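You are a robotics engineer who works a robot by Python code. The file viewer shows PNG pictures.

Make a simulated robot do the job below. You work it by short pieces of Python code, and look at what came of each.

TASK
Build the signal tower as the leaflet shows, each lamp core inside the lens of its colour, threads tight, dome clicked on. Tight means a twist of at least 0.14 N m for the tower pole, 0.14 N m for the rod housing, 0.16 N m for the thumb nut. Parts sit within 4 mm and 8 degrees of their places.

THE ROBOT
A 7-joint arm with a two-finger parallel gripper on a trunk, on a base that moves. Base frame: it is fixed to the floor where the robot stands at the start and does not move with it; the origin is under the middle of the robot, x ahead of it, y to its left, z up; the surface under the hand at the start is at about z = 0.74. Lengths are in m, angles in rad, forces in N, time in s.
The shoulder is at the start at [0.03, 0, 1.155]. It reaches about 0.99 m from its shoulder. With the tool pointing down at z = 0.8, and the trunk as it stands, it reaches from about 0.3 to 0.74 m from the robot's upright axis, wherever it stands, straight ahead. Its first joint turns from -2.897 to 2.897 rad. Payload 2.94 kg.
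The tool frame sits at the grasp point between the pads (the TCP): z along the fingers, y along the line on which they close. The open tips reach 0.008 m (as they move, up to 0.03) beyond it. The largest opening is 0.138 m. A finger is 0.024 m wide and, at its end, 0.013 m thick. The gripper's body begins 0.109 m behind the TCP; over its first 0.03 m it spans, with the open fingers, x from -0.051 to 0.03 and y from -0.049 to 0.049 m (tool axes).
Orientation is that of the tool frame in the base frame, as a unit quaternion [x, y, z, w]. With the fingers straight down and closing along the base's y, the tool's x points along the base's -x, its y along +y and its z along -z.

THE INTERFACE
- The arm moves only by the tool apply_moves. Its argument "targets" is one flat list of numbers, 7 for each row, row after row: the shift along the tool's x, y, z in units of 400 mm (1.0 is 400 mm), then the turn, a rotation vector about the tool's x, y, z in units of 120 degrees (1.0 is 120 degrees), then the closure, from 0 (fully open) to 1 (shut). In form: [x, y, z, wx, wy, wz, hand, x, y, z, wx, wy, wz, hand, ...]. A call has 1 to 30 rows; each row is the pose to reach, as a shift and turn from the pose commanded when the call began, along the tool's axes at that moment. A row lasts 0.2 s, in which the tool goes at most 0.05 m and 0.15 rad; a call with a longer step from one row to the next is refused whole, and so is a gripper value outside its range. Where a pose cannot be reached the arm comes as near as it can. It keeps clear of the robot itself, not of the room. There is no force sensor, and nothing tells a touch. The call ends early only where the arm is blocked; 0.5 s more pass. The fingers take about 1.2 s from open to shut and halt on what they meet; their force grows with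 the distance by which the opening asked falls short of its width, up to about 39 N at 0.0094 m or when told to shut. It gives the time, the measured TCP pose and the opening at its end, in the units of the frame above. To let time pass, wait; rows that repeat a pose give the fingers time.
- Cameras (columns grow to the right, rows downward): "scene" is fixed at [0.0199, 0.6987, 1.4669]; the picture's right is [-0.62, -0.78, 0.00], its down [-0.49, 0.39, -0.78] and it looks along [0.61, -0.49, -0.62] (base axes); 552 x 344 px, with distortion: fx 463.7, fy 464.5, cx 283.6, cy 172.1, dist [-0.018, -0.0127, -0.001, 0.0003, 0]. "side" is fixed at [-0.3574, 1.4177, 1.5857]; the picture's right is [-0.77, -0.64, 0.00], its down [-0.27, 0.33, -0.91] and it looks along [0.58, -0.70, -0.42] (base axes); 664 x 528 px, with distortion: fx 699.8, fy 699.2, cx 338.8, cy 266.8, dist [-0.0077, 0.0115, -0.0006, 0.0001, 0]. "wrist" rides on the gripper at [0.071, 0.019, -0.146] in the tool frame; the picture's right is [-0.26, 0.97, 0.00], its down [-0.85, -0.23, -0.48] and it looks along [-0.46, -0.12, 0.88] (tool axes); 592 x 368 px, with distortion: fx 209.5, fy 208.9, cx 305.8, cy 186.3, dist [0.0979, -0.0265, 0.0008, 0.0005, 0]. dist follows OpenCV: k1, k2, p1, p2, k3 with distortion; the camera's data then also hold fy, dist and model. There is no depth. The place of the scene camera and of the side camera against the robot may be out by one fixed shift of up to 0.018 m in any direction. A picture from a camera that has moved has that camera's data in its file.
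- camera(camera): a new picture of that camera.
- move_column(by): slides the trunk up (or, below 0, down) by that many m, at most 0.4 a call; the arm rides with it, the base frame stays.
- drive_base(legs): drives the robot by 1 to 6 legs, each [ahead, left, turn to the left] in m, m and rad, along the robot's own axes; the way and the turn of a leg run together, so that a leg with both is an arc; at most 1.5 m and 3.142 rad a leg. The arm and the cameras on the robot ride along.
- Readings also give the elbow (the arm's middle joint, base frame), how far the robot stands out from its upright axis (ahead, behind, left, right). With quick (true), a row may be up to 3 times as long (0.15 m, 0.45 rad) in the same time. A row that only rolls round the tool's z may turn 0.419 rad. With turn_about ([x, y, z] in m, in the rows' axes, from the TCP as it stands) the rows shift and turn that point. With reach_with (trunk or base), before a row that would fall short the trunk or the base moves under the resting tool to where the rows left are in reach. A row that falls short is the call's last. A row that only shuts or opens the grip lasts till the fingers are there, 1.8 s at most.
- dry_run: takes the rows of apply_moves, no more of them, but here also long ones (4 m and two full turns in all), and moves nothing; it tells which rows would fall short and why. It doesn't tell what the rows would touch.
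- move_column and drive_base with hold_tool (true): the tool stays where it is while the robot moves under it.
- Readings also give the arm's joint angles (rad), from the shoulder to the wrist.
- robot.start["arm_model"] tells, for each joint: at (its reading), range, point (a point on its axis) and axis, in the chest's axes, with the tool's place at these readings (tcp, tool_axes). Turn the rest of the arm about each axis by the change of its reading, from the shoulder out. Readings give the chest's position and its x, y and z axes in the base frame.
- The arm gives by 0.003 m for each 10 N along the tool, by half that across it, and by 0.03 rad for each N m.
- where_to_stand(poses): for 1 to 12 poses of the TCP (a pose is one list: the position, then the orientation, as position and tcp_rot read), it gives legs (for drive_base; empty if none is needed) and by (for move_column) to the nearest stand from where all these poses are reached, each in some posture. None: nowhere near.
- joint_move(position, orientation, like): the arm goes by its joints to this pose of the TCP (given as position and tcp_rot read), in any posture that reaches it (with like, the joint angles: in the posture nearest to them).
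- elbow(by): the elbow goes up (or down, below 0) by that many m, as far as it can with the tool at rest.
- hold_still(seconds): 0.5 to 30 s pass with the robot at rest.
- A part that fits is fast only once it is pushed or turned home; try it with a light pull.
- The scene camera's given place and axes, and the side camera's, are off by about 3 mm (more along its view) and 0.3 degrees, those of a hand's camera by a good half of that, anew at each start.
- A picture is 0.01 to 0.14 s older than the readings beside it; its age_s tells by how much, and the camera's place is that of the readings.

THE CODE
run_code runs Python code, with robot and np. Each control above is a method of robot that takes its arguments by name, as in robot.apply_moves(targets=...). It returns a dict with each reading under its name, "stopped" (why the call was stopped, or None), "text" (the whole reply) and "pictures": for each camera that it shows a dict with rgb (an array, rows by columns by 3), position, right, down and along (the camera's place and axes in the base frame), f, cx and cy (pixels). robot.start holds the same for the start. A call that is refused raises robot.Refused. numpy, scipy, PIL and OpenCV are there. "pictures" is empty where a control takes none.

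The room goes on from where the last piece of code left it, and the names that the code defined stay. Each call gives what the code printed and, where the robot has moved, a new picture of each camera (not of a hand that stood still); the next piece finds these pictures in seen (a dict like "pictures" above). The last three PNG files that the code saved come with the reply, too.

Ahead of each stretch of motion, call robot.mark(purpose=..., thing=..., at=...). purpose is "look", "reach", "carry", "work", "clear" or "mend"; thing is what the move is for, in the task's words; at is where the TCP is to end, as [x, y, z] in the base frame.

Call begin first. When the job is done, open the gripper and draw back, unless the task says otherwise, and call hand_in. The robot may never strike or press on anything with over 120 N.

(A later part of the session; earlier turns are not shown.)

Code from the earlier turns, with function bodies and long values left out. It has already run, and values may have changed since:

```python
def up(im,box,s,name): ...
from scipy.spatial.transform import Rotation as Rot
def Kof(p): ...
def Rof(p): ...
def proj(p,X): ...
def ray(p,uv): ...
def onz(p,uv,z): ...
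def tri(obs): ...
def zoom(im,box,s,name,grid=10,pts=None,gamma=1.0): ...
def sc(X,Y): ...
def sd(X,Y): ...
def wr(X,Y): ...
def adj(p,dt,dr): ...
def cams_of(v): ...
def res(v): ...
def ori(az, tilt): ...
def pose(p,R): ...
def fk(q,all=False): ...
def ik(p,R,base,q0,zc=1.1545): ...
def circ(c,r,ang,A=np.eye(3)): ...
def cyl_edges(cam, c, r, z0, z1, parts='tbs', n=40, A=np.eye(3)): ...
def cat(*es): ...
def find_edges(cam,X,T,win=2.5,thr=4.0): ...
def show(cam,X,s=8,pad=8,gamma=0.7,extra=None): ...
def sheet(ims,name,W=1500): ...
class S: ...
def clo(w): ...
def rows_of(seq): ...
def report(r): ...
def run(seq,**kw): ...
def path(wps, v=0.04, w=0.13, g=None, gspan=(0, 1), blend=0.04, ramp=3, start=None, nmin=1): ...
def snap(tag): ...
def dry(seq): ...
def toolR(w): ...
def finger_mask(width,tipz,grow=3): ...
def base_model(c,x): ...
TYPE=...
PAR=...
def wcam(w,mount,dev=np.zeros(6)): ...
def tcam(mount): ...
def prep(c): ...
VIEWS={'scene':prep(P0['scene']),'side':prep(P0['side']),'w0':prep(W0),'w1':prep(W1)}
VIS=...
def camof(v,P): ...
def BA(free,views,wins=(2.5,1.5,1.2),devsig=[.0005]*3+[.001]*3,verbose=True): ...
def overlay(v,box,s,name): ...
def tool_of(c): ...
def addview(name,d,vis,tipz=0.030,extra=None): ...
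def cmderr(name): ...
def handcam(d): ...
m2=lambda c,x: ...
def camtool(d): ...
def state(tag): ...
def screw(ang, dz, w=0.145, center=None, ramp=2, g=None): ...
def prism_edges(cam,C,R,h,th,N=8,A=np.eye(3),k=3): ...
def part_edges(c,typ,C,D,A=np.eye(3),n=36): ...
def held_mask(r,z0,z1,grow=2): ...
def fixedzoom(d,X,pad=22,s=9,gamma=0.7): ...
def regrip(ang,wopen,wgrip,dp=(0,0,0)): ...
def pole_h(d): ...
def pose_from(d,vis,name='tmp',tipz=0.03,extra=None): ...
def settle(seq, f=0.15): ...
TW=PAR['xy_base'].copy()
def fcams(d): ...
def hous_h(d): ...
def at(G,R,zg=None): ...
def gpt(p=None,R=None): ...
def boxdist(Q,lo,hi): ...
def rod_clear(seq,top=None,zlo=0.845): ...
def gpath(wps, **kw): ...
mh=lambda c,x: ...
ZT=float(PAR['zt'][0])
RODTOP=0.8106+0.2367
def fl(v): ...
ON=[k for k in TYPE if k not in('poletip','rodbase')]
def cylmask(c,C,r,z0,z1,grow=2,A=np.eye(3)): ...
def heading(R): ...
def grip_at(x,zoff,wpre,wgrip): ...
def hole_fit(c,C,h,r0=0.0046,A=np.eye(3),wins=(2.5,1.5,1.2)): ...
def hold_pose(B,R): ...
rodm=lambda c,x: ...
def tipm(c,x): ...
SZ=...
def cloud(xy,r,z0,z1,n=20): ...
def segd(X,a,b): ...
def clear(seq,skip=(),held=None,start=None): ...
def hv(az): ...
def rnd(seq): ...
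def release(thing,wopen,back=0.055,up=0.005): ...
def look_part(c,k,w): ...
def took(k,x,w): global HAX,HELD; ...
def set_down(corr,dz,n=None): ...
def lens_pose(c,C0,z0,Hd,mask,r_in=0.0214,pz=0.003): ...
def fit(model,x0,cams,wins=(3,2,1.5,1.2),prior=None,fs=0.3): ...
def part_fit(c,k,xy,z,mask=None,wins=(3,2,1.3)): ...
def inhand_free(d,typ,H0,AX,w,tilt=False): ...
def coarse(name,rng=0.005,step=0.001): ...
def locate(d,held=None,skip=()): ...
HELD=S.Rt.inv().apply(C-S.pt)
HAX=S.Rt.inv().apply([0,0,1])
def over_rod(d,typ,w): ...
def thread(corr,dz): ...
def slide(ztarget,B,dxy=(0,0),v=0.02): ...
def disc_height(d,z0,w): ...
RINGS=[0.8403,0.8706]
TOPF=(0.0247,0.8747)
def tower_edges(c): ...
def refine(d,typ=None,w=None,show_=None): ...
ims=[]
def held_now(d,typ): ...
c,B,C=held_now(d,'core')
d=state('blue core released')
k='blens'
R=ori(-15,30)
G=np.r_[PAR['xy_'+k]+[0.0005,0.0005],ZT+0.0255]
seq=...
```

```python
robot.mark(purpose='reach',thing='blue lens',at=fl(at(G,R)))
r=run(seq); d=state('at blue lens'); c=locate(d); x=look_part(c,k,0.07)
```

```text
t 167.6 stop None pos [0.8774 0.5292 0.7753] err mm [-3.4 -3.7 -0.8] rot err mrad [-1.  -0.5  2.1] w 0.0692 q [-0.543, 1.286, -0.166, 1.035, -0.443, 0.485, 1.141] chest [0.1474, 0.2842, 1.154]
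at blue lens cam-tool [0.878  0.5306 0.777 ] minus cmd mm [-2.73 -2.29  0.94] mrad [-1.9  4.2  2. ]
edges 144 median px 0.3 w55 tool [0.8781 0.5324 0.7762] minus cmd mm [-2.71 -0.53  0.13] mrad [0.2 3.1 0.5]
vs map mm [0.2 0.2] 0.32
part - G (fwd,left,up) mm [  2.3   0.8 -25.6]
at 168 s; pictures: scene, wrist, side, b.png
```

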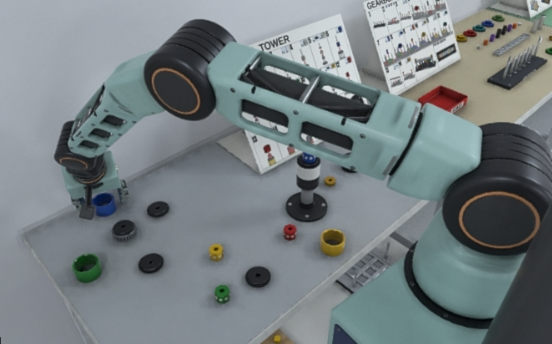

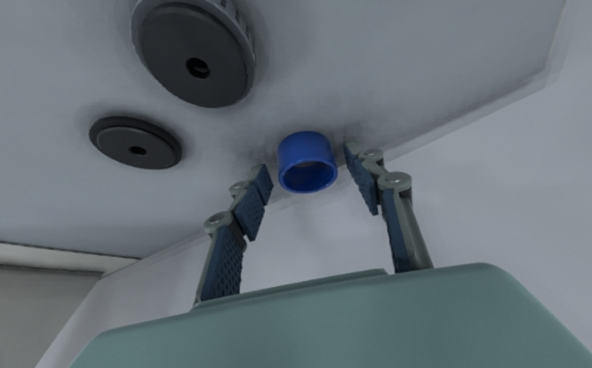

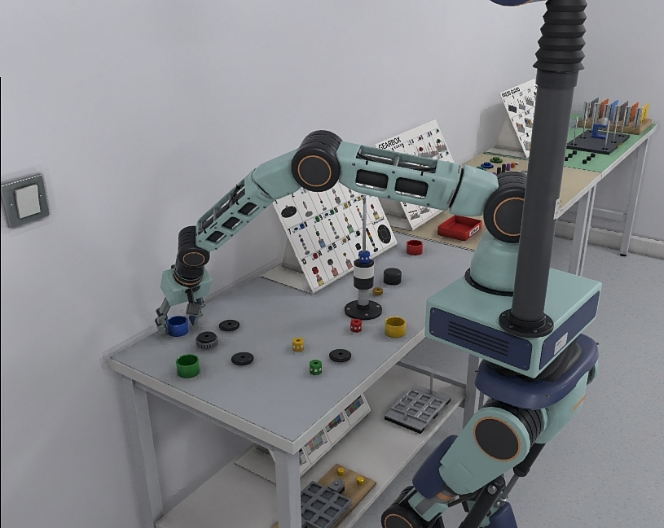

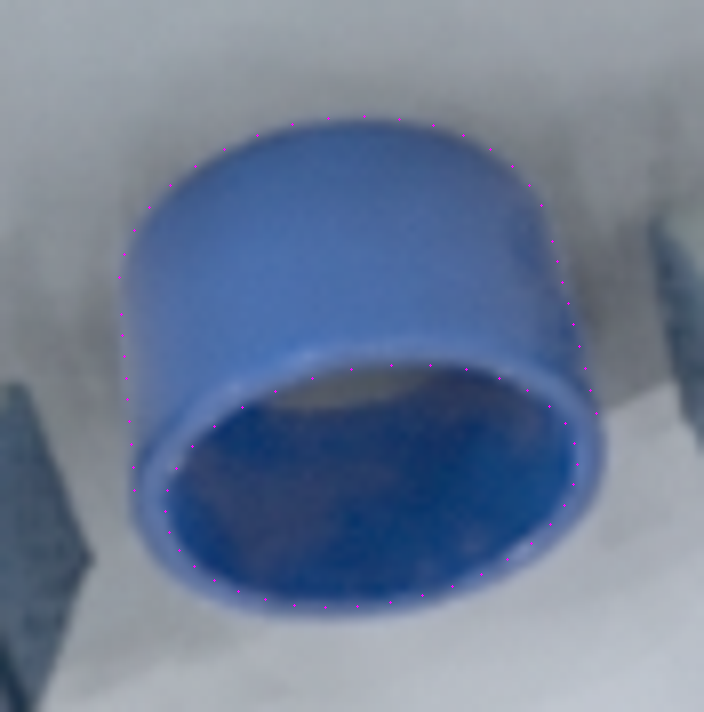

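```python
r=run([(S.p,S.R,clo(0.0455))]); d=took(k,x,0.05)
RT=ori(-70,30); SEAT=0.8746
robot.mark(purpose='carry',thing='blue lens',at=fl(hold_pose([*TW,SEAT],RT)))
off=np.array([0.0016,0.0005,0])
p=hold_pose([*TW,RODTOP+0.016],RT)+off; pe=hold_pose([*TW,SEAT+0.007],RT)+off
s1=path([(S.p+[-0.01,0.0,0.06],S.R),(p+[0.05,0.075,0.008],ori(-62,30)),(p,RT)],v=0.044,blend=0.035,ramp=3)
s2=settle(path([(pe,RT)],start=s1[-1],v=0.03,ramp=3),0.1); seq=s1+s2
clear(seq,held=(.025,.03)); dry(seq)
print(np.round([np.r_[np.linalg.norm((q+R.apply(HELD))[:2]-TW),(q+R.apply(HELD))[2]-RODTOP] for q,R,g in seq],3).T)
r=run(seq); d=state('blue lens over seat'); c,B,C=held_now(d,'lens')
show(c,np.vstack([tower_edges(c)[0][:60],cyl_edges(c,C,.0248,0,.03,'tbs')[0]]),8,10,0.7).save('a.png')
```

```text
t 168.3 stop None pos [0.8775 0.5292 0.7752] err mm [-3.3 -3.7 -0.9] rot err mrad [-1.6 -0.4  4. ] w 0.0498 q [-0.543, 1.286, -0.166, 1.035, -0.443, 0.485, 1.141] chest [0.1474, 0.2842, 1.154]
blens gripped cam-tool [0.878  0.5306 0.7769] minus cmd mm [-2.71 -2.29  0.86] mrad [-2.   4.   2.1]
edges 72 median px 0.19 w56 tool [0.8782 0.5325 0.7755] minus cmd mm [-2.54 -0.47 -0.57] mrad [-1.2  4.1  1.5]
part - G (fwd,left,up) mm [  3.2   1.3 -24.9] r 0.023 0.24
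rows 26 clear mm: [('rod', 'held', np.float64(0.0), 17.7), ('tower', 'held', np.float64(0.0), 23.7), ('tower', 'fing', np.float64(9.7), 24.0), ('rod', 'body', np.float64(17.1), 24.0), ('rod', 'fing', np.float64(19.9), 18.0), ('wall', 'fing', np.float64(23.6), 0.0), ('wall', 'held', np.float64(24.9), 0.0)]
every row is in reach
[[ 0.463  0.458  0.435  0.401  0.367  0.332  0.298  0.263  0.229  0.194  0.16   0.125  0.087  0.044  0.016  0.002  0.002  0.002  0.002  0.002  0.002
   0.002  0.002  0.002  0.002  0.002]
 [-0.295 -0.268 -0.232 -0.206 -0.181 -0.155 -0.129 -0.103 -0.078 -0.052 -0.026 -0.     0.019  0.02   0.017  0.016  0.007 -0.01  -0.036 -0.062 -0.088
  -0.114 -0.14  -0.157 -0.165 -0.166]]
t 173.8 stop None pos [0.6009 0.1727 0.9206] err mm [-2.5 -2.4  1.1] rot err mrad [-3.8  0.8  2.1] w 0.0498 q [-0.62, 0.585, -0.658, 2.215, -0.515, 0.332, 1.768] chest [0.1475, 0.2842, 1.154]
blue lens over seat cam-tool [0.6026 0.1733 0.9206] minus cmd mm [-0.87 -1.78  1.16] mrad [-4.1  1.7  0.7]
edges 178 median px 0.15 w57 tool [0.6021 0.1755 0.92  ] minus cmd mm [-1.35  0.35  0.49] mrad [-3.6  1.1  2.6]
refined: n 239 med 0.15 w57 tool [0.602  0.1754 0.9205] minus cmd mm [-1.44  0.24  1.06] mrad [-1.7  0.7  3. ]
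bottom by grasp [  0.2   0.7 882.7] tilt mrad [-2.7  4.4]
by hole [ -0.1   0.6 882.7] 0.023 0.32
at 174 s; pictures: scene, wrist, side, b.png, a.png
```

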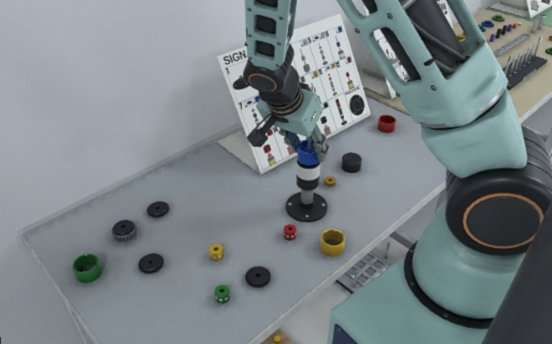

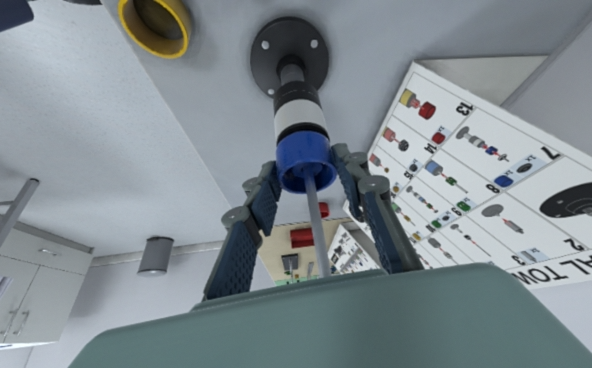

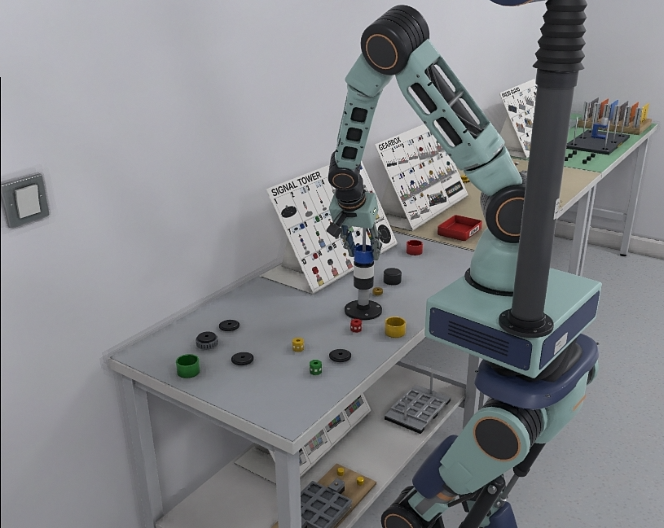

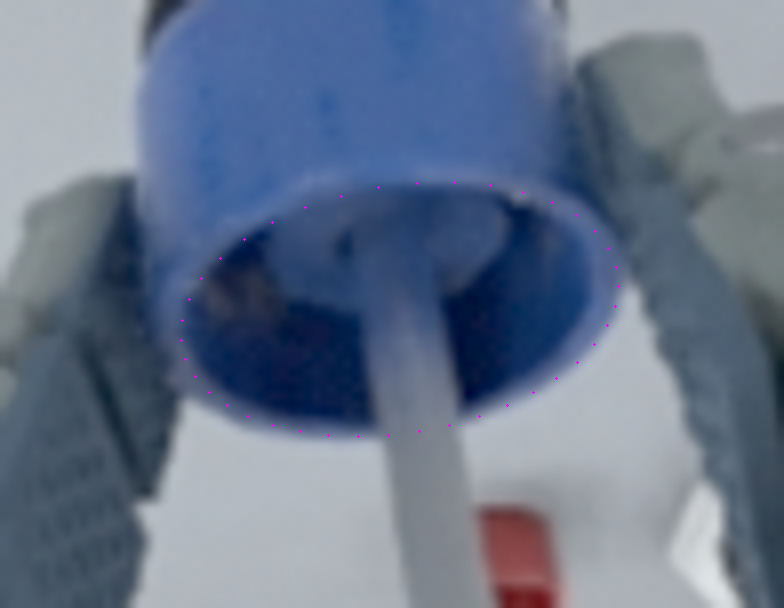

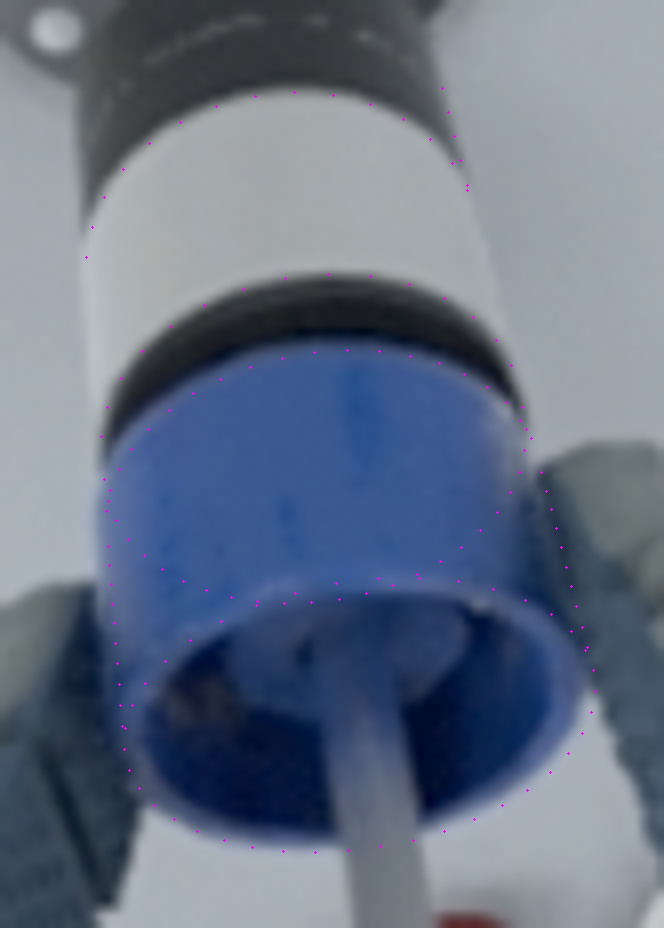

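```python
def lens_fit(c,C0,w,rod=False,free_z=False):
    c=dict(c); c['mask']=finger_mask(w,.03,1); C0=np.array(C0,float)
    if rod:
        for z in np.arange(C0[2]+0.01,RODTOP,0.02): c['mask']=c['mask']|cylmask(c,[*TW,0],.0045,z,min(z+0.02,RODTOP),1)
    m=lambda c,x: cat(cyl_edges(c,C0+[x[0],x[1],x[2]],.0247,0,.030,'fbs',60),cyl_edges(c,C0+[x[0],x[1],x[2]],.0213,0,.030,'t',60))
    best=None
    for a in(-.0015,0,.0015):
        for b in(-.0015,0,.0015):
            x,inf=fit(m,[a,b,0],[c],wins=(1.5,1.2),prior=[.01,.01,.003 if free_z else 1e-5])
            X,T=m(c,x); m_,n_,w_=find_edges(c,X,T,1.2); sc_=(w_*np.exp(-(((proj(c,X)-m_)*n_).sum(1)/0.5)**2)).sum()
            if best is None or sc_>best[0]: best=(sc_,x,inf['mad'])
    return C0+best[1],best[2],show(c,m(c,best[1])[0],8,10,0.7)
cg=camof('w56',PAR); ptg,Rtg=tool_of(cg); Cg,mad,im1=lens_fit(cg,[*PAR['xy_blens'],ZT],.05); print(np.round(heading(Rtg)@(Cg-gpt(ptg,Rtg))*1e3,1),mad)
HELD=Rtg.inv().apply(Cg-ptg); B=S.pt+S.Rt.apply(HELD); print('by grasp',np.round((B-np.r_[TW,0])*1e3,1))
C,mad,im2=lens_fit(c,B,.05,True); print('by fit',np.round((C-np.r_[TW,0])*1e3,1),mad); sheet([im1,im2],'a.png')
for nm,z in(('w38',.8481),('w41',.8403)):
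    cc=camof(nm,PAR); Cw,mad,_=lens_fit(cc,[*TW,z],.05 if nm=='w38' else .064,True); print(nm,np.round((Cw-np.r_[TW,0])*1e3,1),mad)
for kk in fcams(d):
    Hs=np.array(kk['right']); mm=lambda c,x: cyl_edges(c,C+x[0]*Hs+[0,0,x[1]],.0247,0,.03,'bs',40)
    xx,inf=fit(mm,[0,0],[kk],wins=(1.5,1.2),prior=[.002,.002]); print('fixed: right,up',np.round(xx*1e3,1),round(inf['mad'],2))
```

```text
[  2.   -0.1 -24.9] 0.28212590989936476
by grasp [ -1.5   1.4 882.7]
by fit [ -1.5   2.  882.7] 0.12343913413220503
w38 [ -1.8  -0.4 848.1] 0.19384329690651758
w41 [  0.6  -0.4 840.3] 0.17912469585437682
fixed: right,up [-0.  -0.1] 0.15
fixed: right,up [-0.2 -0.4] 0.18
at 174 s; pictures: a.png
```

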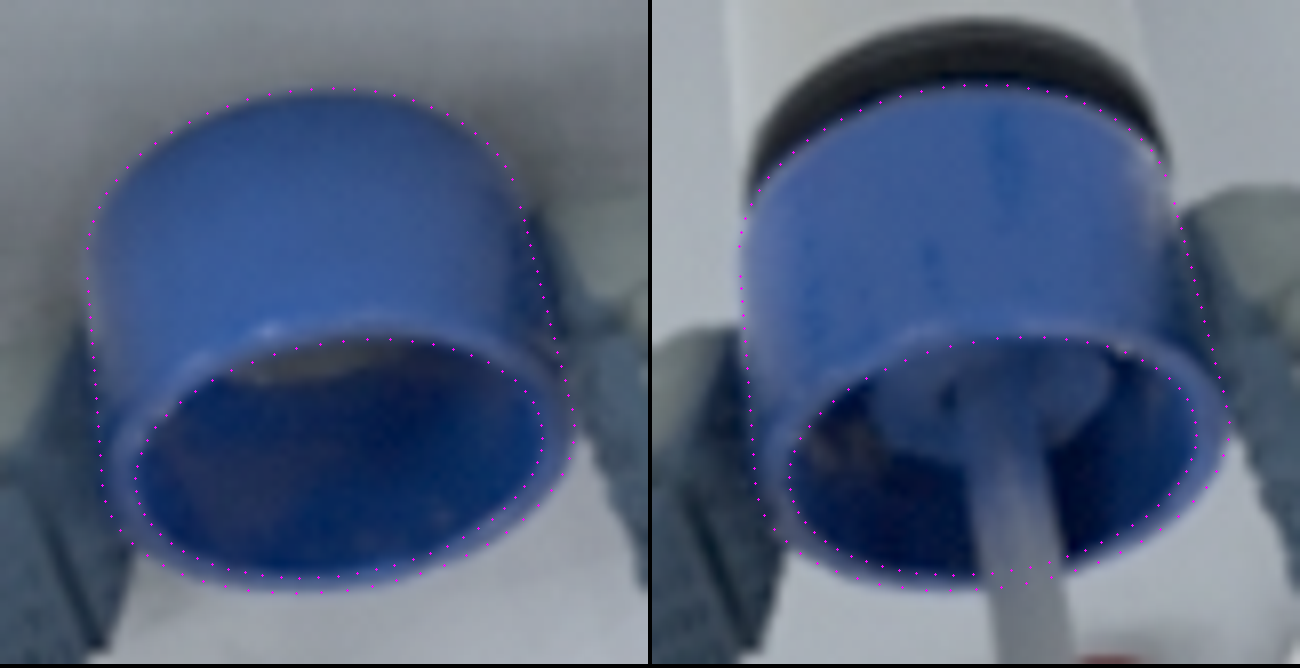

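```python
def took(k,x,w):
    global HELD,HAX
    d=state(k+' gripped'); sz=SZ[TYPE[k]]
    c=locate(d,held=(np.r_[x[:2],ZT],sz[0],sz[1]),skip=[k]); rr=0
    if TYPE[k]=='lens': C,mad,im=lens_fit(c,np.r_[x[:2],ZT],w)
    elif TYPE[k]=='dome':
        C,inf,im=part_fit(c,k,x[:2],ZT,mask=finger_mask(w,.03,1)); mad=inf['mad']
    else: C,rr,mad,im=hole_fit(c,np.r_[x[:2],ZT],dict(core=.023,disc=.0095,buz=.025,nut=.0138)[TYPE[k]])
    im.save('b.png'); print('part - G (fwd,left,up) mm',np.round(heading(S.Rt)@(C-gpt(S.pt,S.Rt))*1e3,1),'r',round(rr,4),round(mad,2))
    HELD=S.Rt.inv().apply(C-S.pt); HAX=S.Rt.inv().apply([0,0,1]); ON.remove(k); return d
def held_now(d,typ):
    sz=SZ[typ]; pt,Rt=camtool(d); c=locate(d,held=(pt+Rt.apply(HELD),sz[0],sz[1])); c=refine(d,typ); B=S.pt+S.Rt.apply(HELD); rr=0
    print('bottom by grasp',np.round((B-np.r_[TW,0])*1e3,1),'tilt mrad',np.round(S.Rt.apply(HAX)[:2]*1e3,1))
    if typ=='lens': C,mad,im=lens_fit(c,B,d['r']['gripper_width'],True)
    elif typ=='dome': return c,B,B
    else: C,rr,mad,im=hole_fit(c,B,dict(core=.023,disc=.0095,buz=.025,nut=.0138)[typ])
    print('by picture',np.round((C-np.r_[TW,0])*1e3,1),round(rr,4),round(mad,2)); im.save('b.png'); return c,B,C
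r=set_down([0.0017,-0.0019],SEAT+0.0002-B[2]); d=state('blue lens down'); c,B,C=held_now(d,'lens')
```

```text
t 175.0 stop None pos [0.6044 0.1709 0.9111] err mm [-0.7 -2.3 -0.5] rot err mrad [-3.8  0.8  2.1] w 0.0498 q [-0.607, 0.611, -0.651, 2.208, -0.51, 0.312, 1.77] chest [0.1475, 0.2842, 1.154]
blue lens down cam-tool [0.6058 0.1707 0.9125] minus cmd mm [ 0.63 -2.55  0.94] mrad [-3.2  0.7  2.3]
edges 182 median px 0.16 w58 tool [0.6042 0.1734 0.912 ] minus cmd mm [-0.97  0.21  0.34] mrad [-3.2  0.7  4. ]
refined: n 232 med 0.22 w58 tool [0.6042 0.1734 0.9122] minus cmd mm [-0.88  0.14  0.63] mrad [-2.   1.1  4.3]
bottom by grasp [  0.7  -0.6 874.4] tilt mrad [-2.2  4.7]
by picture [  0.9  -0.5 874.4] 0 0.23
at 175 s; pictures: scene, wrist, side, b.png
```

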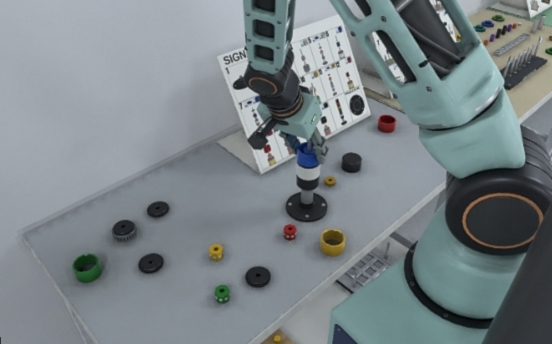

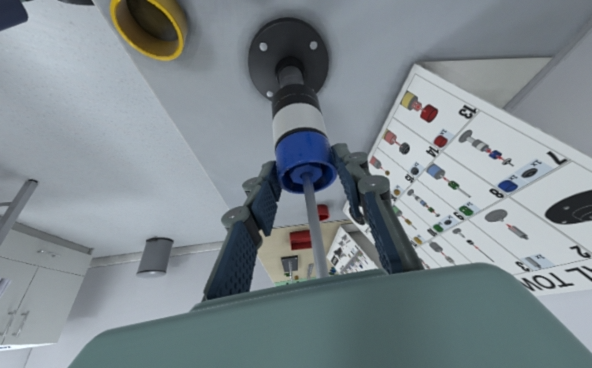

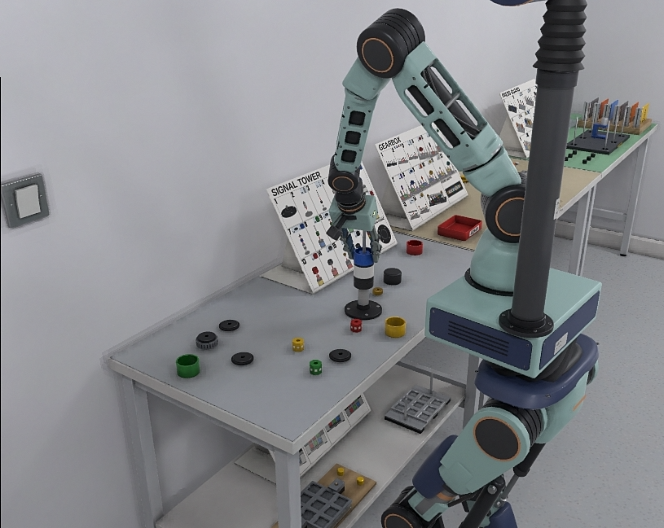

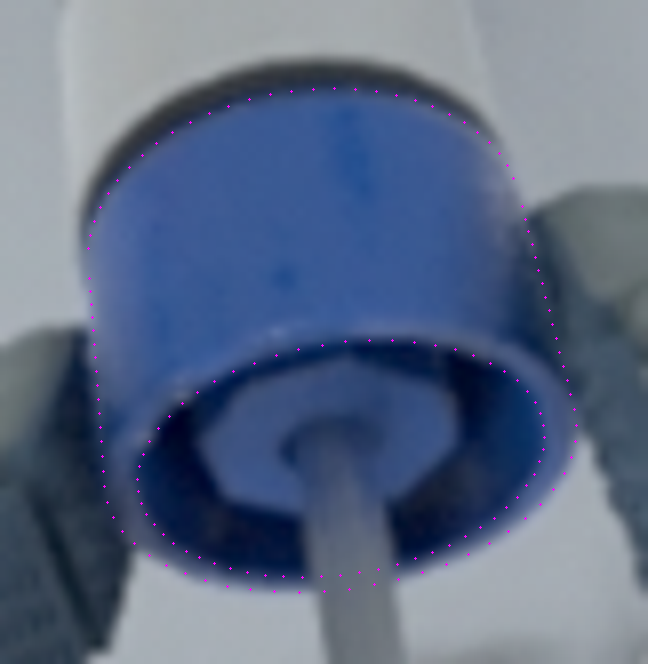

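```python
r=release('blue lens',0.064,back=0.058,up=0.004); d=state('blue lens released'); S.top=0.9046; S.core=0
def lens_check(d,z0):
    c=locate(d); c=refine(d); cc=dict(c); cc['mask']=finger_mask(d['r']['gripper_width'],.03,1)
    for z in np.arange(z0+0.02,RODTOP,0.02): cc['mask']=cc['mask']|cylmask(c,[*TW,0],.0045,z,min(z+0.02,RODTOP),1)
    def m(c,x):
        A=Rot.from_rotvec([x[3],x[4],0]).as_matrix(); C=np.r_[TW,z0]+x[:3]
        return cat(cyl_edges(c,C,.0247,0,.030,'fbs',60,A),cyl_edges(c,C,.0213,0,.030,'t',60,A))
    x,inf=fit(m,[0]*5,[cc]+fcams(d),wins=(1.5,1.2),prior=[.0007,.0007,.003,.05,.05]); print('lens dx dy dz mm, tilt mrad',np.round(x*1e3,1),round(inf['mad'],2))
    sheet([show(c,m(c,x)[0][::2],9,16,0.7)]+fixedzoom(d,[*TW,z0],24,9),'a.png',1700)
RINGS+=[0.8746]; TOPF=(0.0247,0.9046)
lens_check(d,SEAT)
k='d4'; R=ori(-40,30); f,l=hv(-40); G=np.r_[PAR['xy_'+k]+[0.0018,0.0005]+0.001*f[:2],ZT+0.0212]
seq=settle(gpath([(np.array([0.64,0.30,0.89]),ori(-60,30)),(G+[-0.02,0.005,0.06],R),(G,R)],v=0.045,g=clo(0.066),gspan=(0.2,0.7),blend=0.035),0.1)
clear(seq,skip=[k]); dry(seq)
```

```text
t 176.5 stop None pos [0.5836 0.2261 0.9148] err mm [-1.7 -1.6 -0.8] rot err mrad [-6.7 -0.1  0.9] w 0.064 q [-0.789, 0.588, -0.679, 2.251, -0.478, 0.372, 1.871] chest [0.1475, 0.2842, 1.154]
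blue lens released cam-tool [0.5856 0.2258 0.9162] minus cmd mm [ 0.3  -1.93  0.55] mrad [-6.5  1.3  3. ]
edges 228 median px 0.16 w59 tool [0.5849 0.2282 0.9148] minus cmd mm [-0.36  0.51 -0.8 ] mrad [-5.7  1.5  3.5]
refined: n 325 med 0.18 w59 tool [0.5847 0.2284 0.9151] minus cmd mm [-0.61  0.67 -0.54] mrad [-5.8  0.2  3.4]
lens dx dy dz mm, tilt mrad [ 1.  -0.9 -0.9 15.6  9.5] 0.36
rows 12 clear mm: [('tower', 'fing', np.float64(25.8), 0.3), ('parts', 'fing', np.float64(28.7), 12.0)]
every row is in reach
at 176 s; pictures: scene, wrist, side, a.png
```

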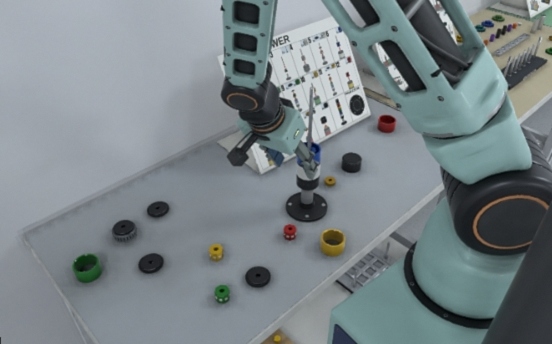

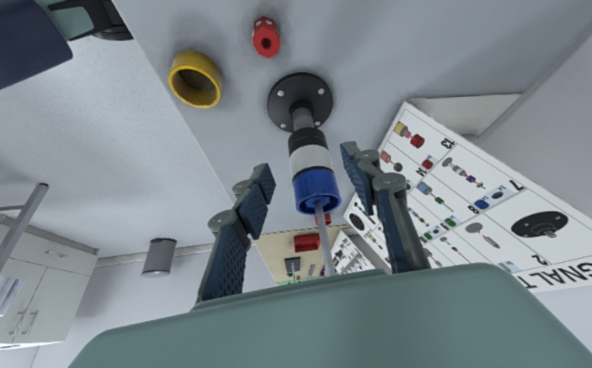

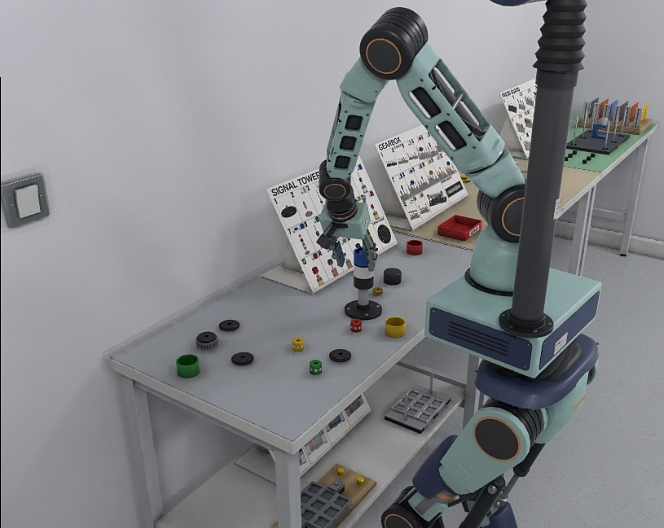

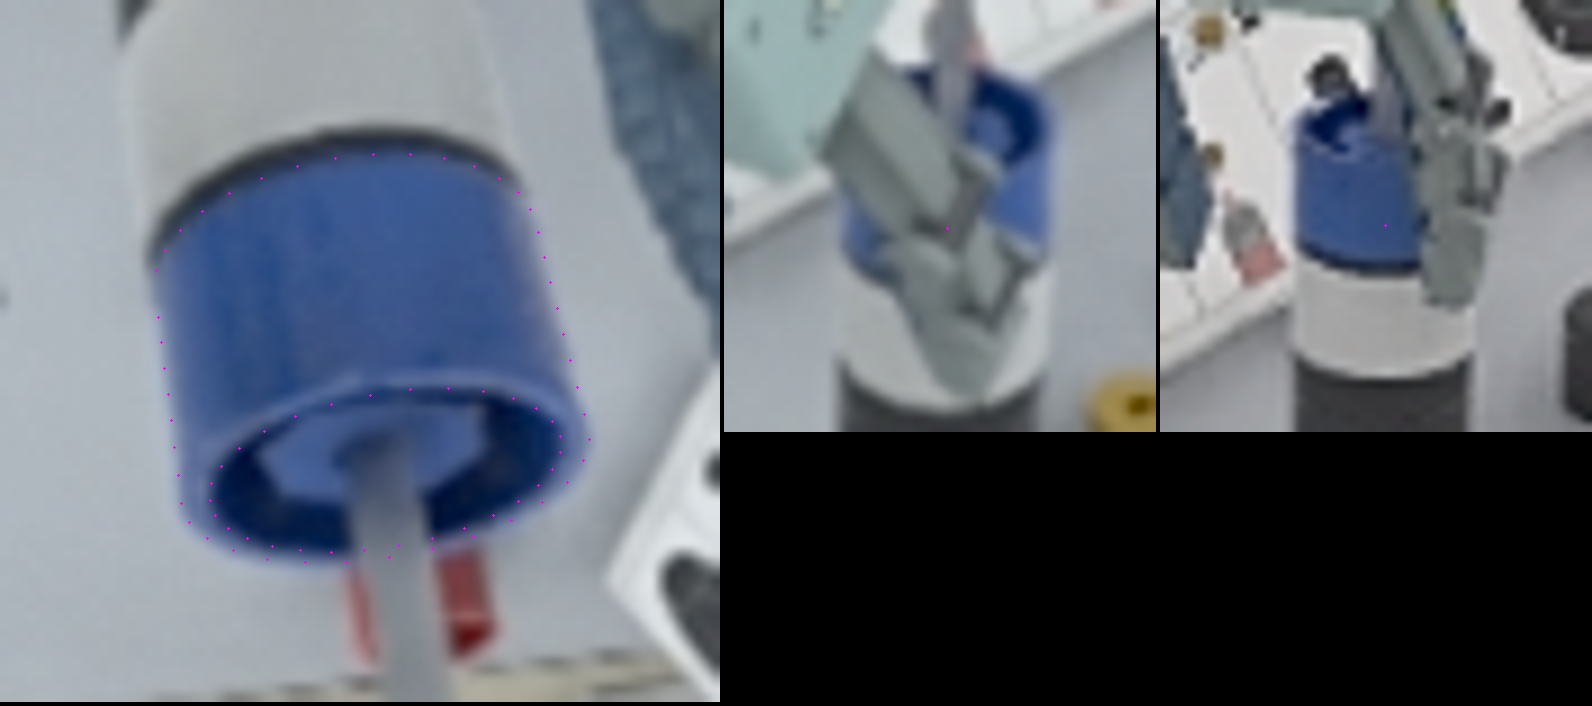

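```python
robot.mark(purpose='reach',thing='separator disc',at=fl(at(G,R)))
r=run(seq); d=state('at disc 2'); c=locate(d); x=look_part(c,k,0.066)
sheet(fixedzoom(d,[*TW,0.875],28,10),'a.png')
```

```text
t 179.5 stop None pos [0.8028 0.4385 0.7714] err mm [-2.2 -3.9 -0.4] rot err mrad [-1.   3.6  4.7] w 0.0652 q [-0.632, 1.178, -0.307, 1.365, -0.464, 0.478, 1.627] chest [0.1467, 0.2847, 1.1533]
at disc 2 cam-tool [0.8039 0.4417 0.7721] minus cmd mm [-1.12 -0.72  0.28] mrad [-0.3  3.4  6.2]
edges 174 median px 0.26 w60 tool [0.8034 0.4426 0.7709] minus cmd mm [-1.65  0.12 -0.87] mrad [0.5 3.6 5.7]
vs map mm [ 0.1 -0.1] 0.18
part - G (fwd,left,up) mm [ -0.6  -0.6 -20.3]
at 180 s; pictures: scene, wrist, side, b.png, a.png
```

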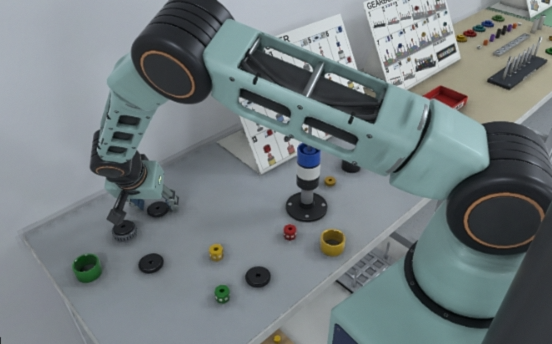

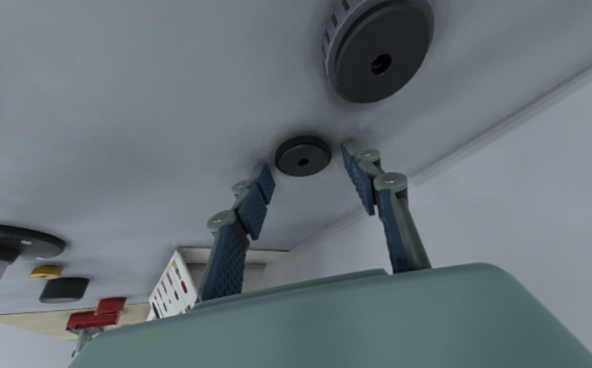

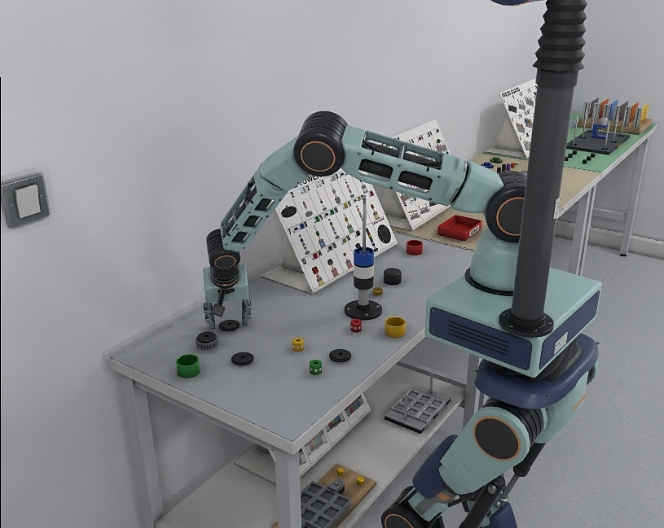

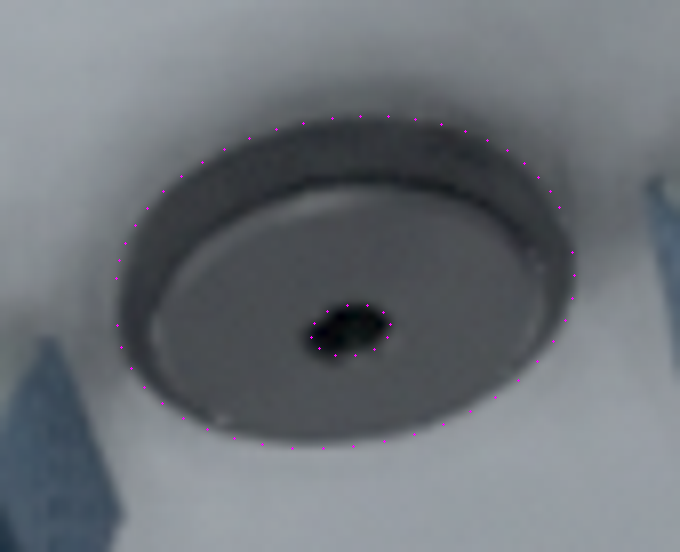

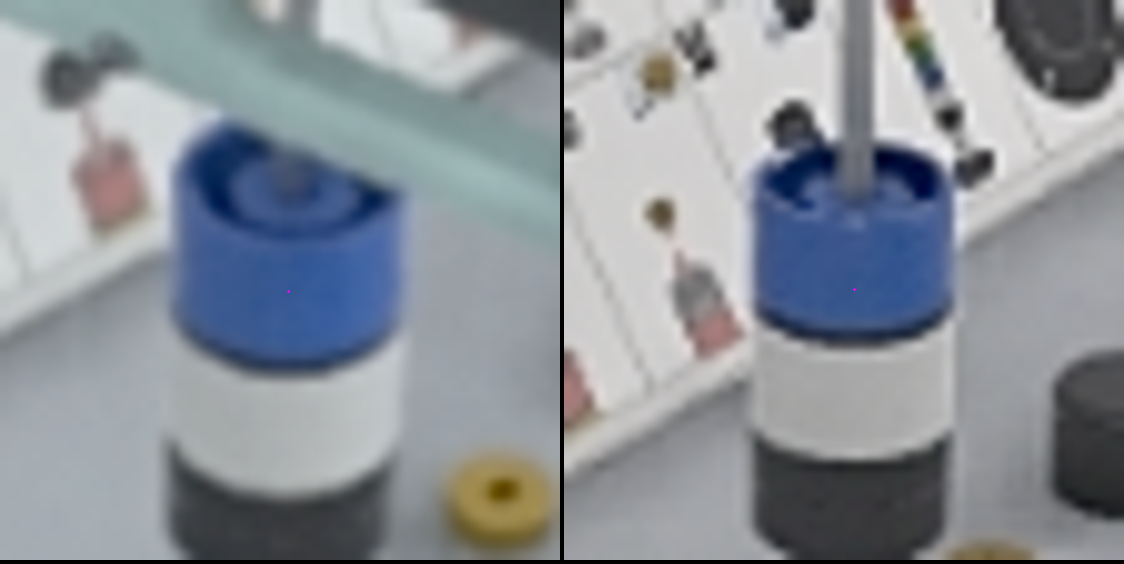

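```python
r=run([(S.p,S.R,clo(0.044))]); d=took(k,x,0.0493); print(HELD+HAX*.003,HELD+HAX*.007,inhand_free(d,'disc',HELD,HAX,.0493))
assert 0.047<r['gripper_width']<0.051
RT=ori(-70,30); off=np.array([0.0011,0.0,0])
robot.mark(purpose='carry',thing='separator disc',at=fl(hold_pose([*TW,0.9016],RT)))
p=hold_pose([*TW,RODTOP+0.009],RT)+off
seq=settle(path([(S.p+[-0.005,0,0.06],S.R),(p+[0.045,0.06,0.02],ori(-65,30)),(p+[0,0,0.018],RT),(p,RT)],v=0.043,blend=0.03),0.1)
clear(seq,held=(.025,.01))
r=run(seq); d=state('disc 2 over rod'); c,B,C,xr=over_rod(d,'disc',.0493)
```

```text
t 181.0 stop None pos [0.8027 0.4387 0.7732] err mm [-2.3 -3.7  1.4] rot err mrad [-1.6  1.8  4.9] w 0.0499 q [-0.635, 1.176, -0.309, 1.367, -0.464, 0.476, 1.628] chest [0.1465, 0.2846, 1.1533]
d4 gripped cam-tool [0.8041 0.4421 0.7728] minus cmd mm [-0.94 -0.33  0.99] mrad [-0.3  1.1  4. ]
edges 114 median px 0.28 w61 tool [0.8033 0.4427 0.7712] minus cmd mm [-1.78  0.26 -0.54] mrad [-0.2  1.6  4.6]
part - G (fwd,left,up) mm [ -0.3   0.1 -20.7] r 0.0041 0.08
[0.0091 0.0001 0.0301] [0.0071 0.0001 0.0267] (array([ 2.51, -0.28, -1.88,  0.  ]), 0.09)
rows 16 clear mm: [('rod', 'held', np.float64(9.0), 16.0), ('rod', 'fing', np.float64(21.7), 16.0), ('parts', 'fing', np.float64(28.9), 0.0)]
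t 184.7 stop None pos [0.6044 0.1687 1.0906] err mm [-0.9 -3.   0.7] rot err mrad [-0.9  0.5 -0.5] w 0.0499 q [-0.564, 0.148, -0.571, 2.082, -0.569, 0.833, 1.593] chest [0.1467, 0.2846, 1.1538]
disc 2 over rod cam-tool [0.6055 0.1693 1.0907] minus cmd mm [ 0.17 -2.33  0.73] mrad [-1.9  3.6 -0.2]
edges 33 median px 0.15 w62 tool [0.6054 0.1702 1.0901] minus cmd mm [ 0.11 -1.49  0.19] mrad [-1.   3.7 -0.1]
refined: n 159 med 0.21 w62 tool [0.6043 0.1706 1.0908] minus cmd mm [-0.97 -1.07  0.85] mrad [-0.8  1.9  1. ]
bottom by grasp [   0.1   -1.1 1057.1] tilt mrad [0.4 1.4]
by picture [  -0.    -1.4 1057.1] 0.0043 0.15
rod [0.03 0.01] 0.16 45 free in-hand (array([ 2.23, -0.23, -1.63,  3.7 ]), 0.05)
at 185 s; pictures: scene, wrist, side, b.png, a.png
```

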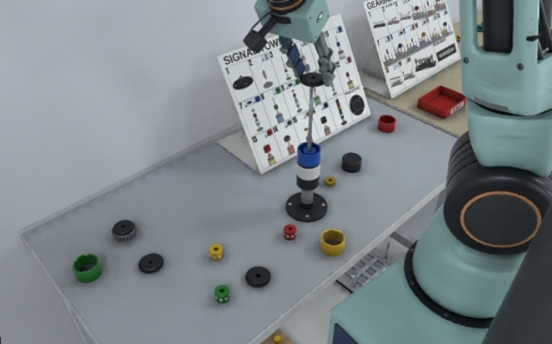

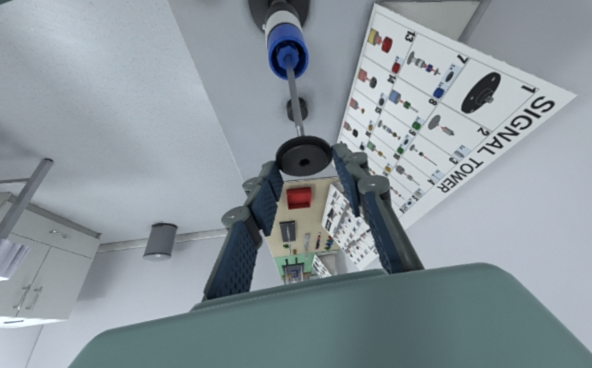

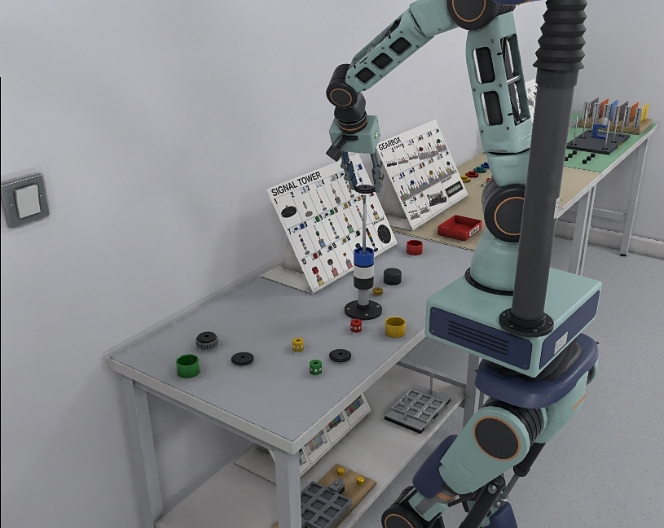

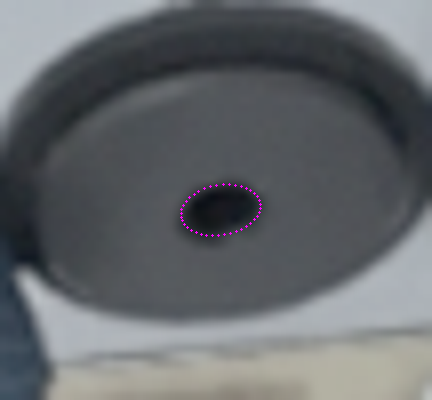

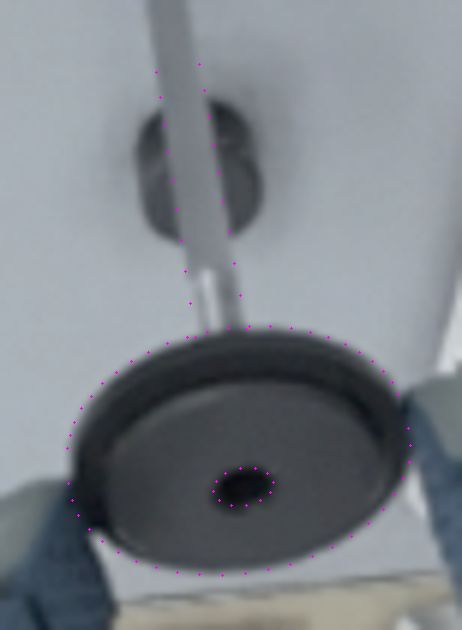

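```python
r=thread([0.0,0.001],RODTOP-0.0062-B[2]); d=state('disc 2 on tip'); c,B,C=held_now(d,'disc'); print(inhand_free(d,'disc',HELD,HAX,.0493,True))
```

```text
t 185.8 stop None pos [0.6032 0.1695 1.075 ] err mm [-2.1 -3.2  1.1] rot err mrad [-2.  -1.  -0.2] w 0.0499 q [-0.562, 0.178, -0.571, 2.105, -0.574, 0.787, 1.618] chest [0.1468, 0.2846, 1.1538]
disc 2 on tip cam-tool [0.605  0.1712 1.0749] minus cmd mm [-0.29 -1.41  1.05] mrad [ 2.1  0.3 -1.4]
edges 44 median px 0.16 w63 tool [0.6045 0.1717 1.0751] minus cmd mm [-0.78 -0.94  1.21] mrad [ 2.   0.6 -1.6]
refined: n 160 med 0.22 w63 tool [0.6042 0.1715 1.0748] minus cmd mm [-1.1  -1.16  0.94] mrad [ 1.9 -0.3 -1.3]
bottom by grasp [  -0.    -0.1 1041.2] tilt mrad [-1.8 -1.3]
by picture [   0.    -0.4 1041.2] 0.0042 0.22
(array([ 2.33, -0.26, -1.69,  2.21]), 0.05)
at 186 s; pictures: scene, wrist, side, b.png
```

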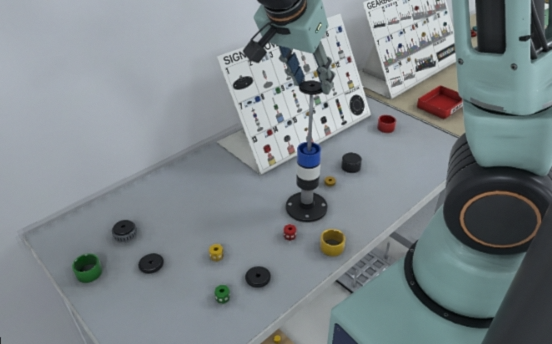

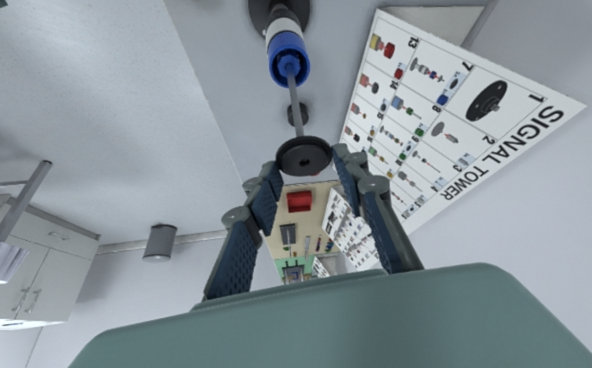

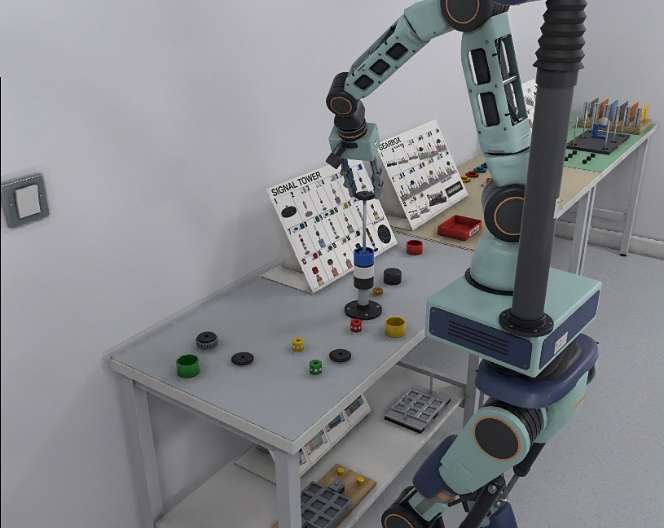

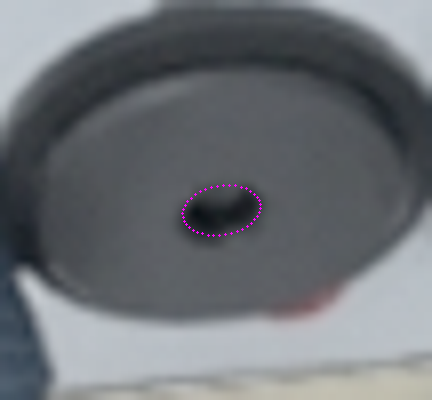

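```python
r=slide(0.9034,B,(0.0002,0.0003)); d=state('disc 2 down'); c,B,C=held_now(d,'disc'); print(inhand_free(d,'disc',HELD,HAX,.0493,True))
assert abs(B[2]-0.903)<0.002
r=release('separator disc',0.064,back=0.058,up=0.004); d=state('disc 2 released'); S.top=0.911; RINGS+=[0.9045]; TOPF=(0.0247,0.9086)
xd=disc_height(d,0.9014,.064)
k='gcore'; R=ori(-45.4,0); G=np.r_[PAR['xy_'+k]+[0.0008,0.0],ZT+0.0232]
seq=settle(gpath([(np.array([0.56,0.30,0.90]),ori(-62,20)),(G+[0,-0.003,0.06],R),(G,R)],v=0.045,g=clo(0.044),gspan=(0.2,0.7),blend=0.035),0.1)
clear(seq,skip=[k]); dry(seq)
```

```text
t 188.2 stop None pos [0.604  0.1696 0.9378] err mm [-1.5 -3.4  1.7] rot err mrad [-2.  -1.  -0.2] w 0.0499 q [-0.548, 0.517, -0.586, 2.206, -0.609, 0.393, 1.822] chest [0.1468, 0.2846, 1.1538]
disc 2 down cam-tool [0.6047 0.1708 0.9368] minus cmd mm [-0.82 -2.19  0.72] mrad [-0.7 -0.5 -2.1]
edges 172 median px 0.12 w64 tool [0.6039 0.1729 0.9367] minus cmd mm [-1.6  -0.06  0.58] mrad [-0.1 -0.8 -1. ]
refined: n 261 med 0.18 w64 tool [0.6039 0.1726 0.9372] minus cmd mm [-1.63 -0.32  1.1 ] mrad [ 2.1 -0.8 -0.7]
bottom by grasp [ -0.3   1.1 903.6] tilt mrad [-2.3 -1.5]
by picture [  0.4  -0.2 903.6] 0.0057 0.12
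(array([-0.8 ,  0.58,  0.47,  5.59]), 0.2)
t 189.7 stop None pos [0.5837 0.2245 0.9383] err mm [-1.9 -3.  -1.8] rot err mrad [-0.9  0.5 -0.5] w 0.0641 q [-0.723, 0.485, -0.6, 2.253, -0.595, 0.459, 1.944] chest [0.1468, 0.2846, 1.1538]
disc 2 released cam-tool [0.5858 0.2273 0.9405] minus cmd mm [ 0.15 -0.13  0.35] mrad [-1.6 -0.9 -0.7]
edges 227 median px 0.16 w65 tool [0.5835 0.2282 0.9394] minus cmd mm [-2.18  0.78 -0.75] mrad [-1.4  0.9 -0.5]
disc bottom, tilt [0.901  0.008  0.0057] 0.2 [0.0001 0.0036 0.0049]
  fixed cam [0.9009] 0.24
  fixed cam [0.9015] 0.16
rows 11 clear mm: [('parts', 'fing', np.float64(21.2), 10.0), ('tower', 'fing', np.float64(26.7), 0.0)]
every row is in reach
at 190 s; pictures: scene, wrist, side, b.png, a.png
```

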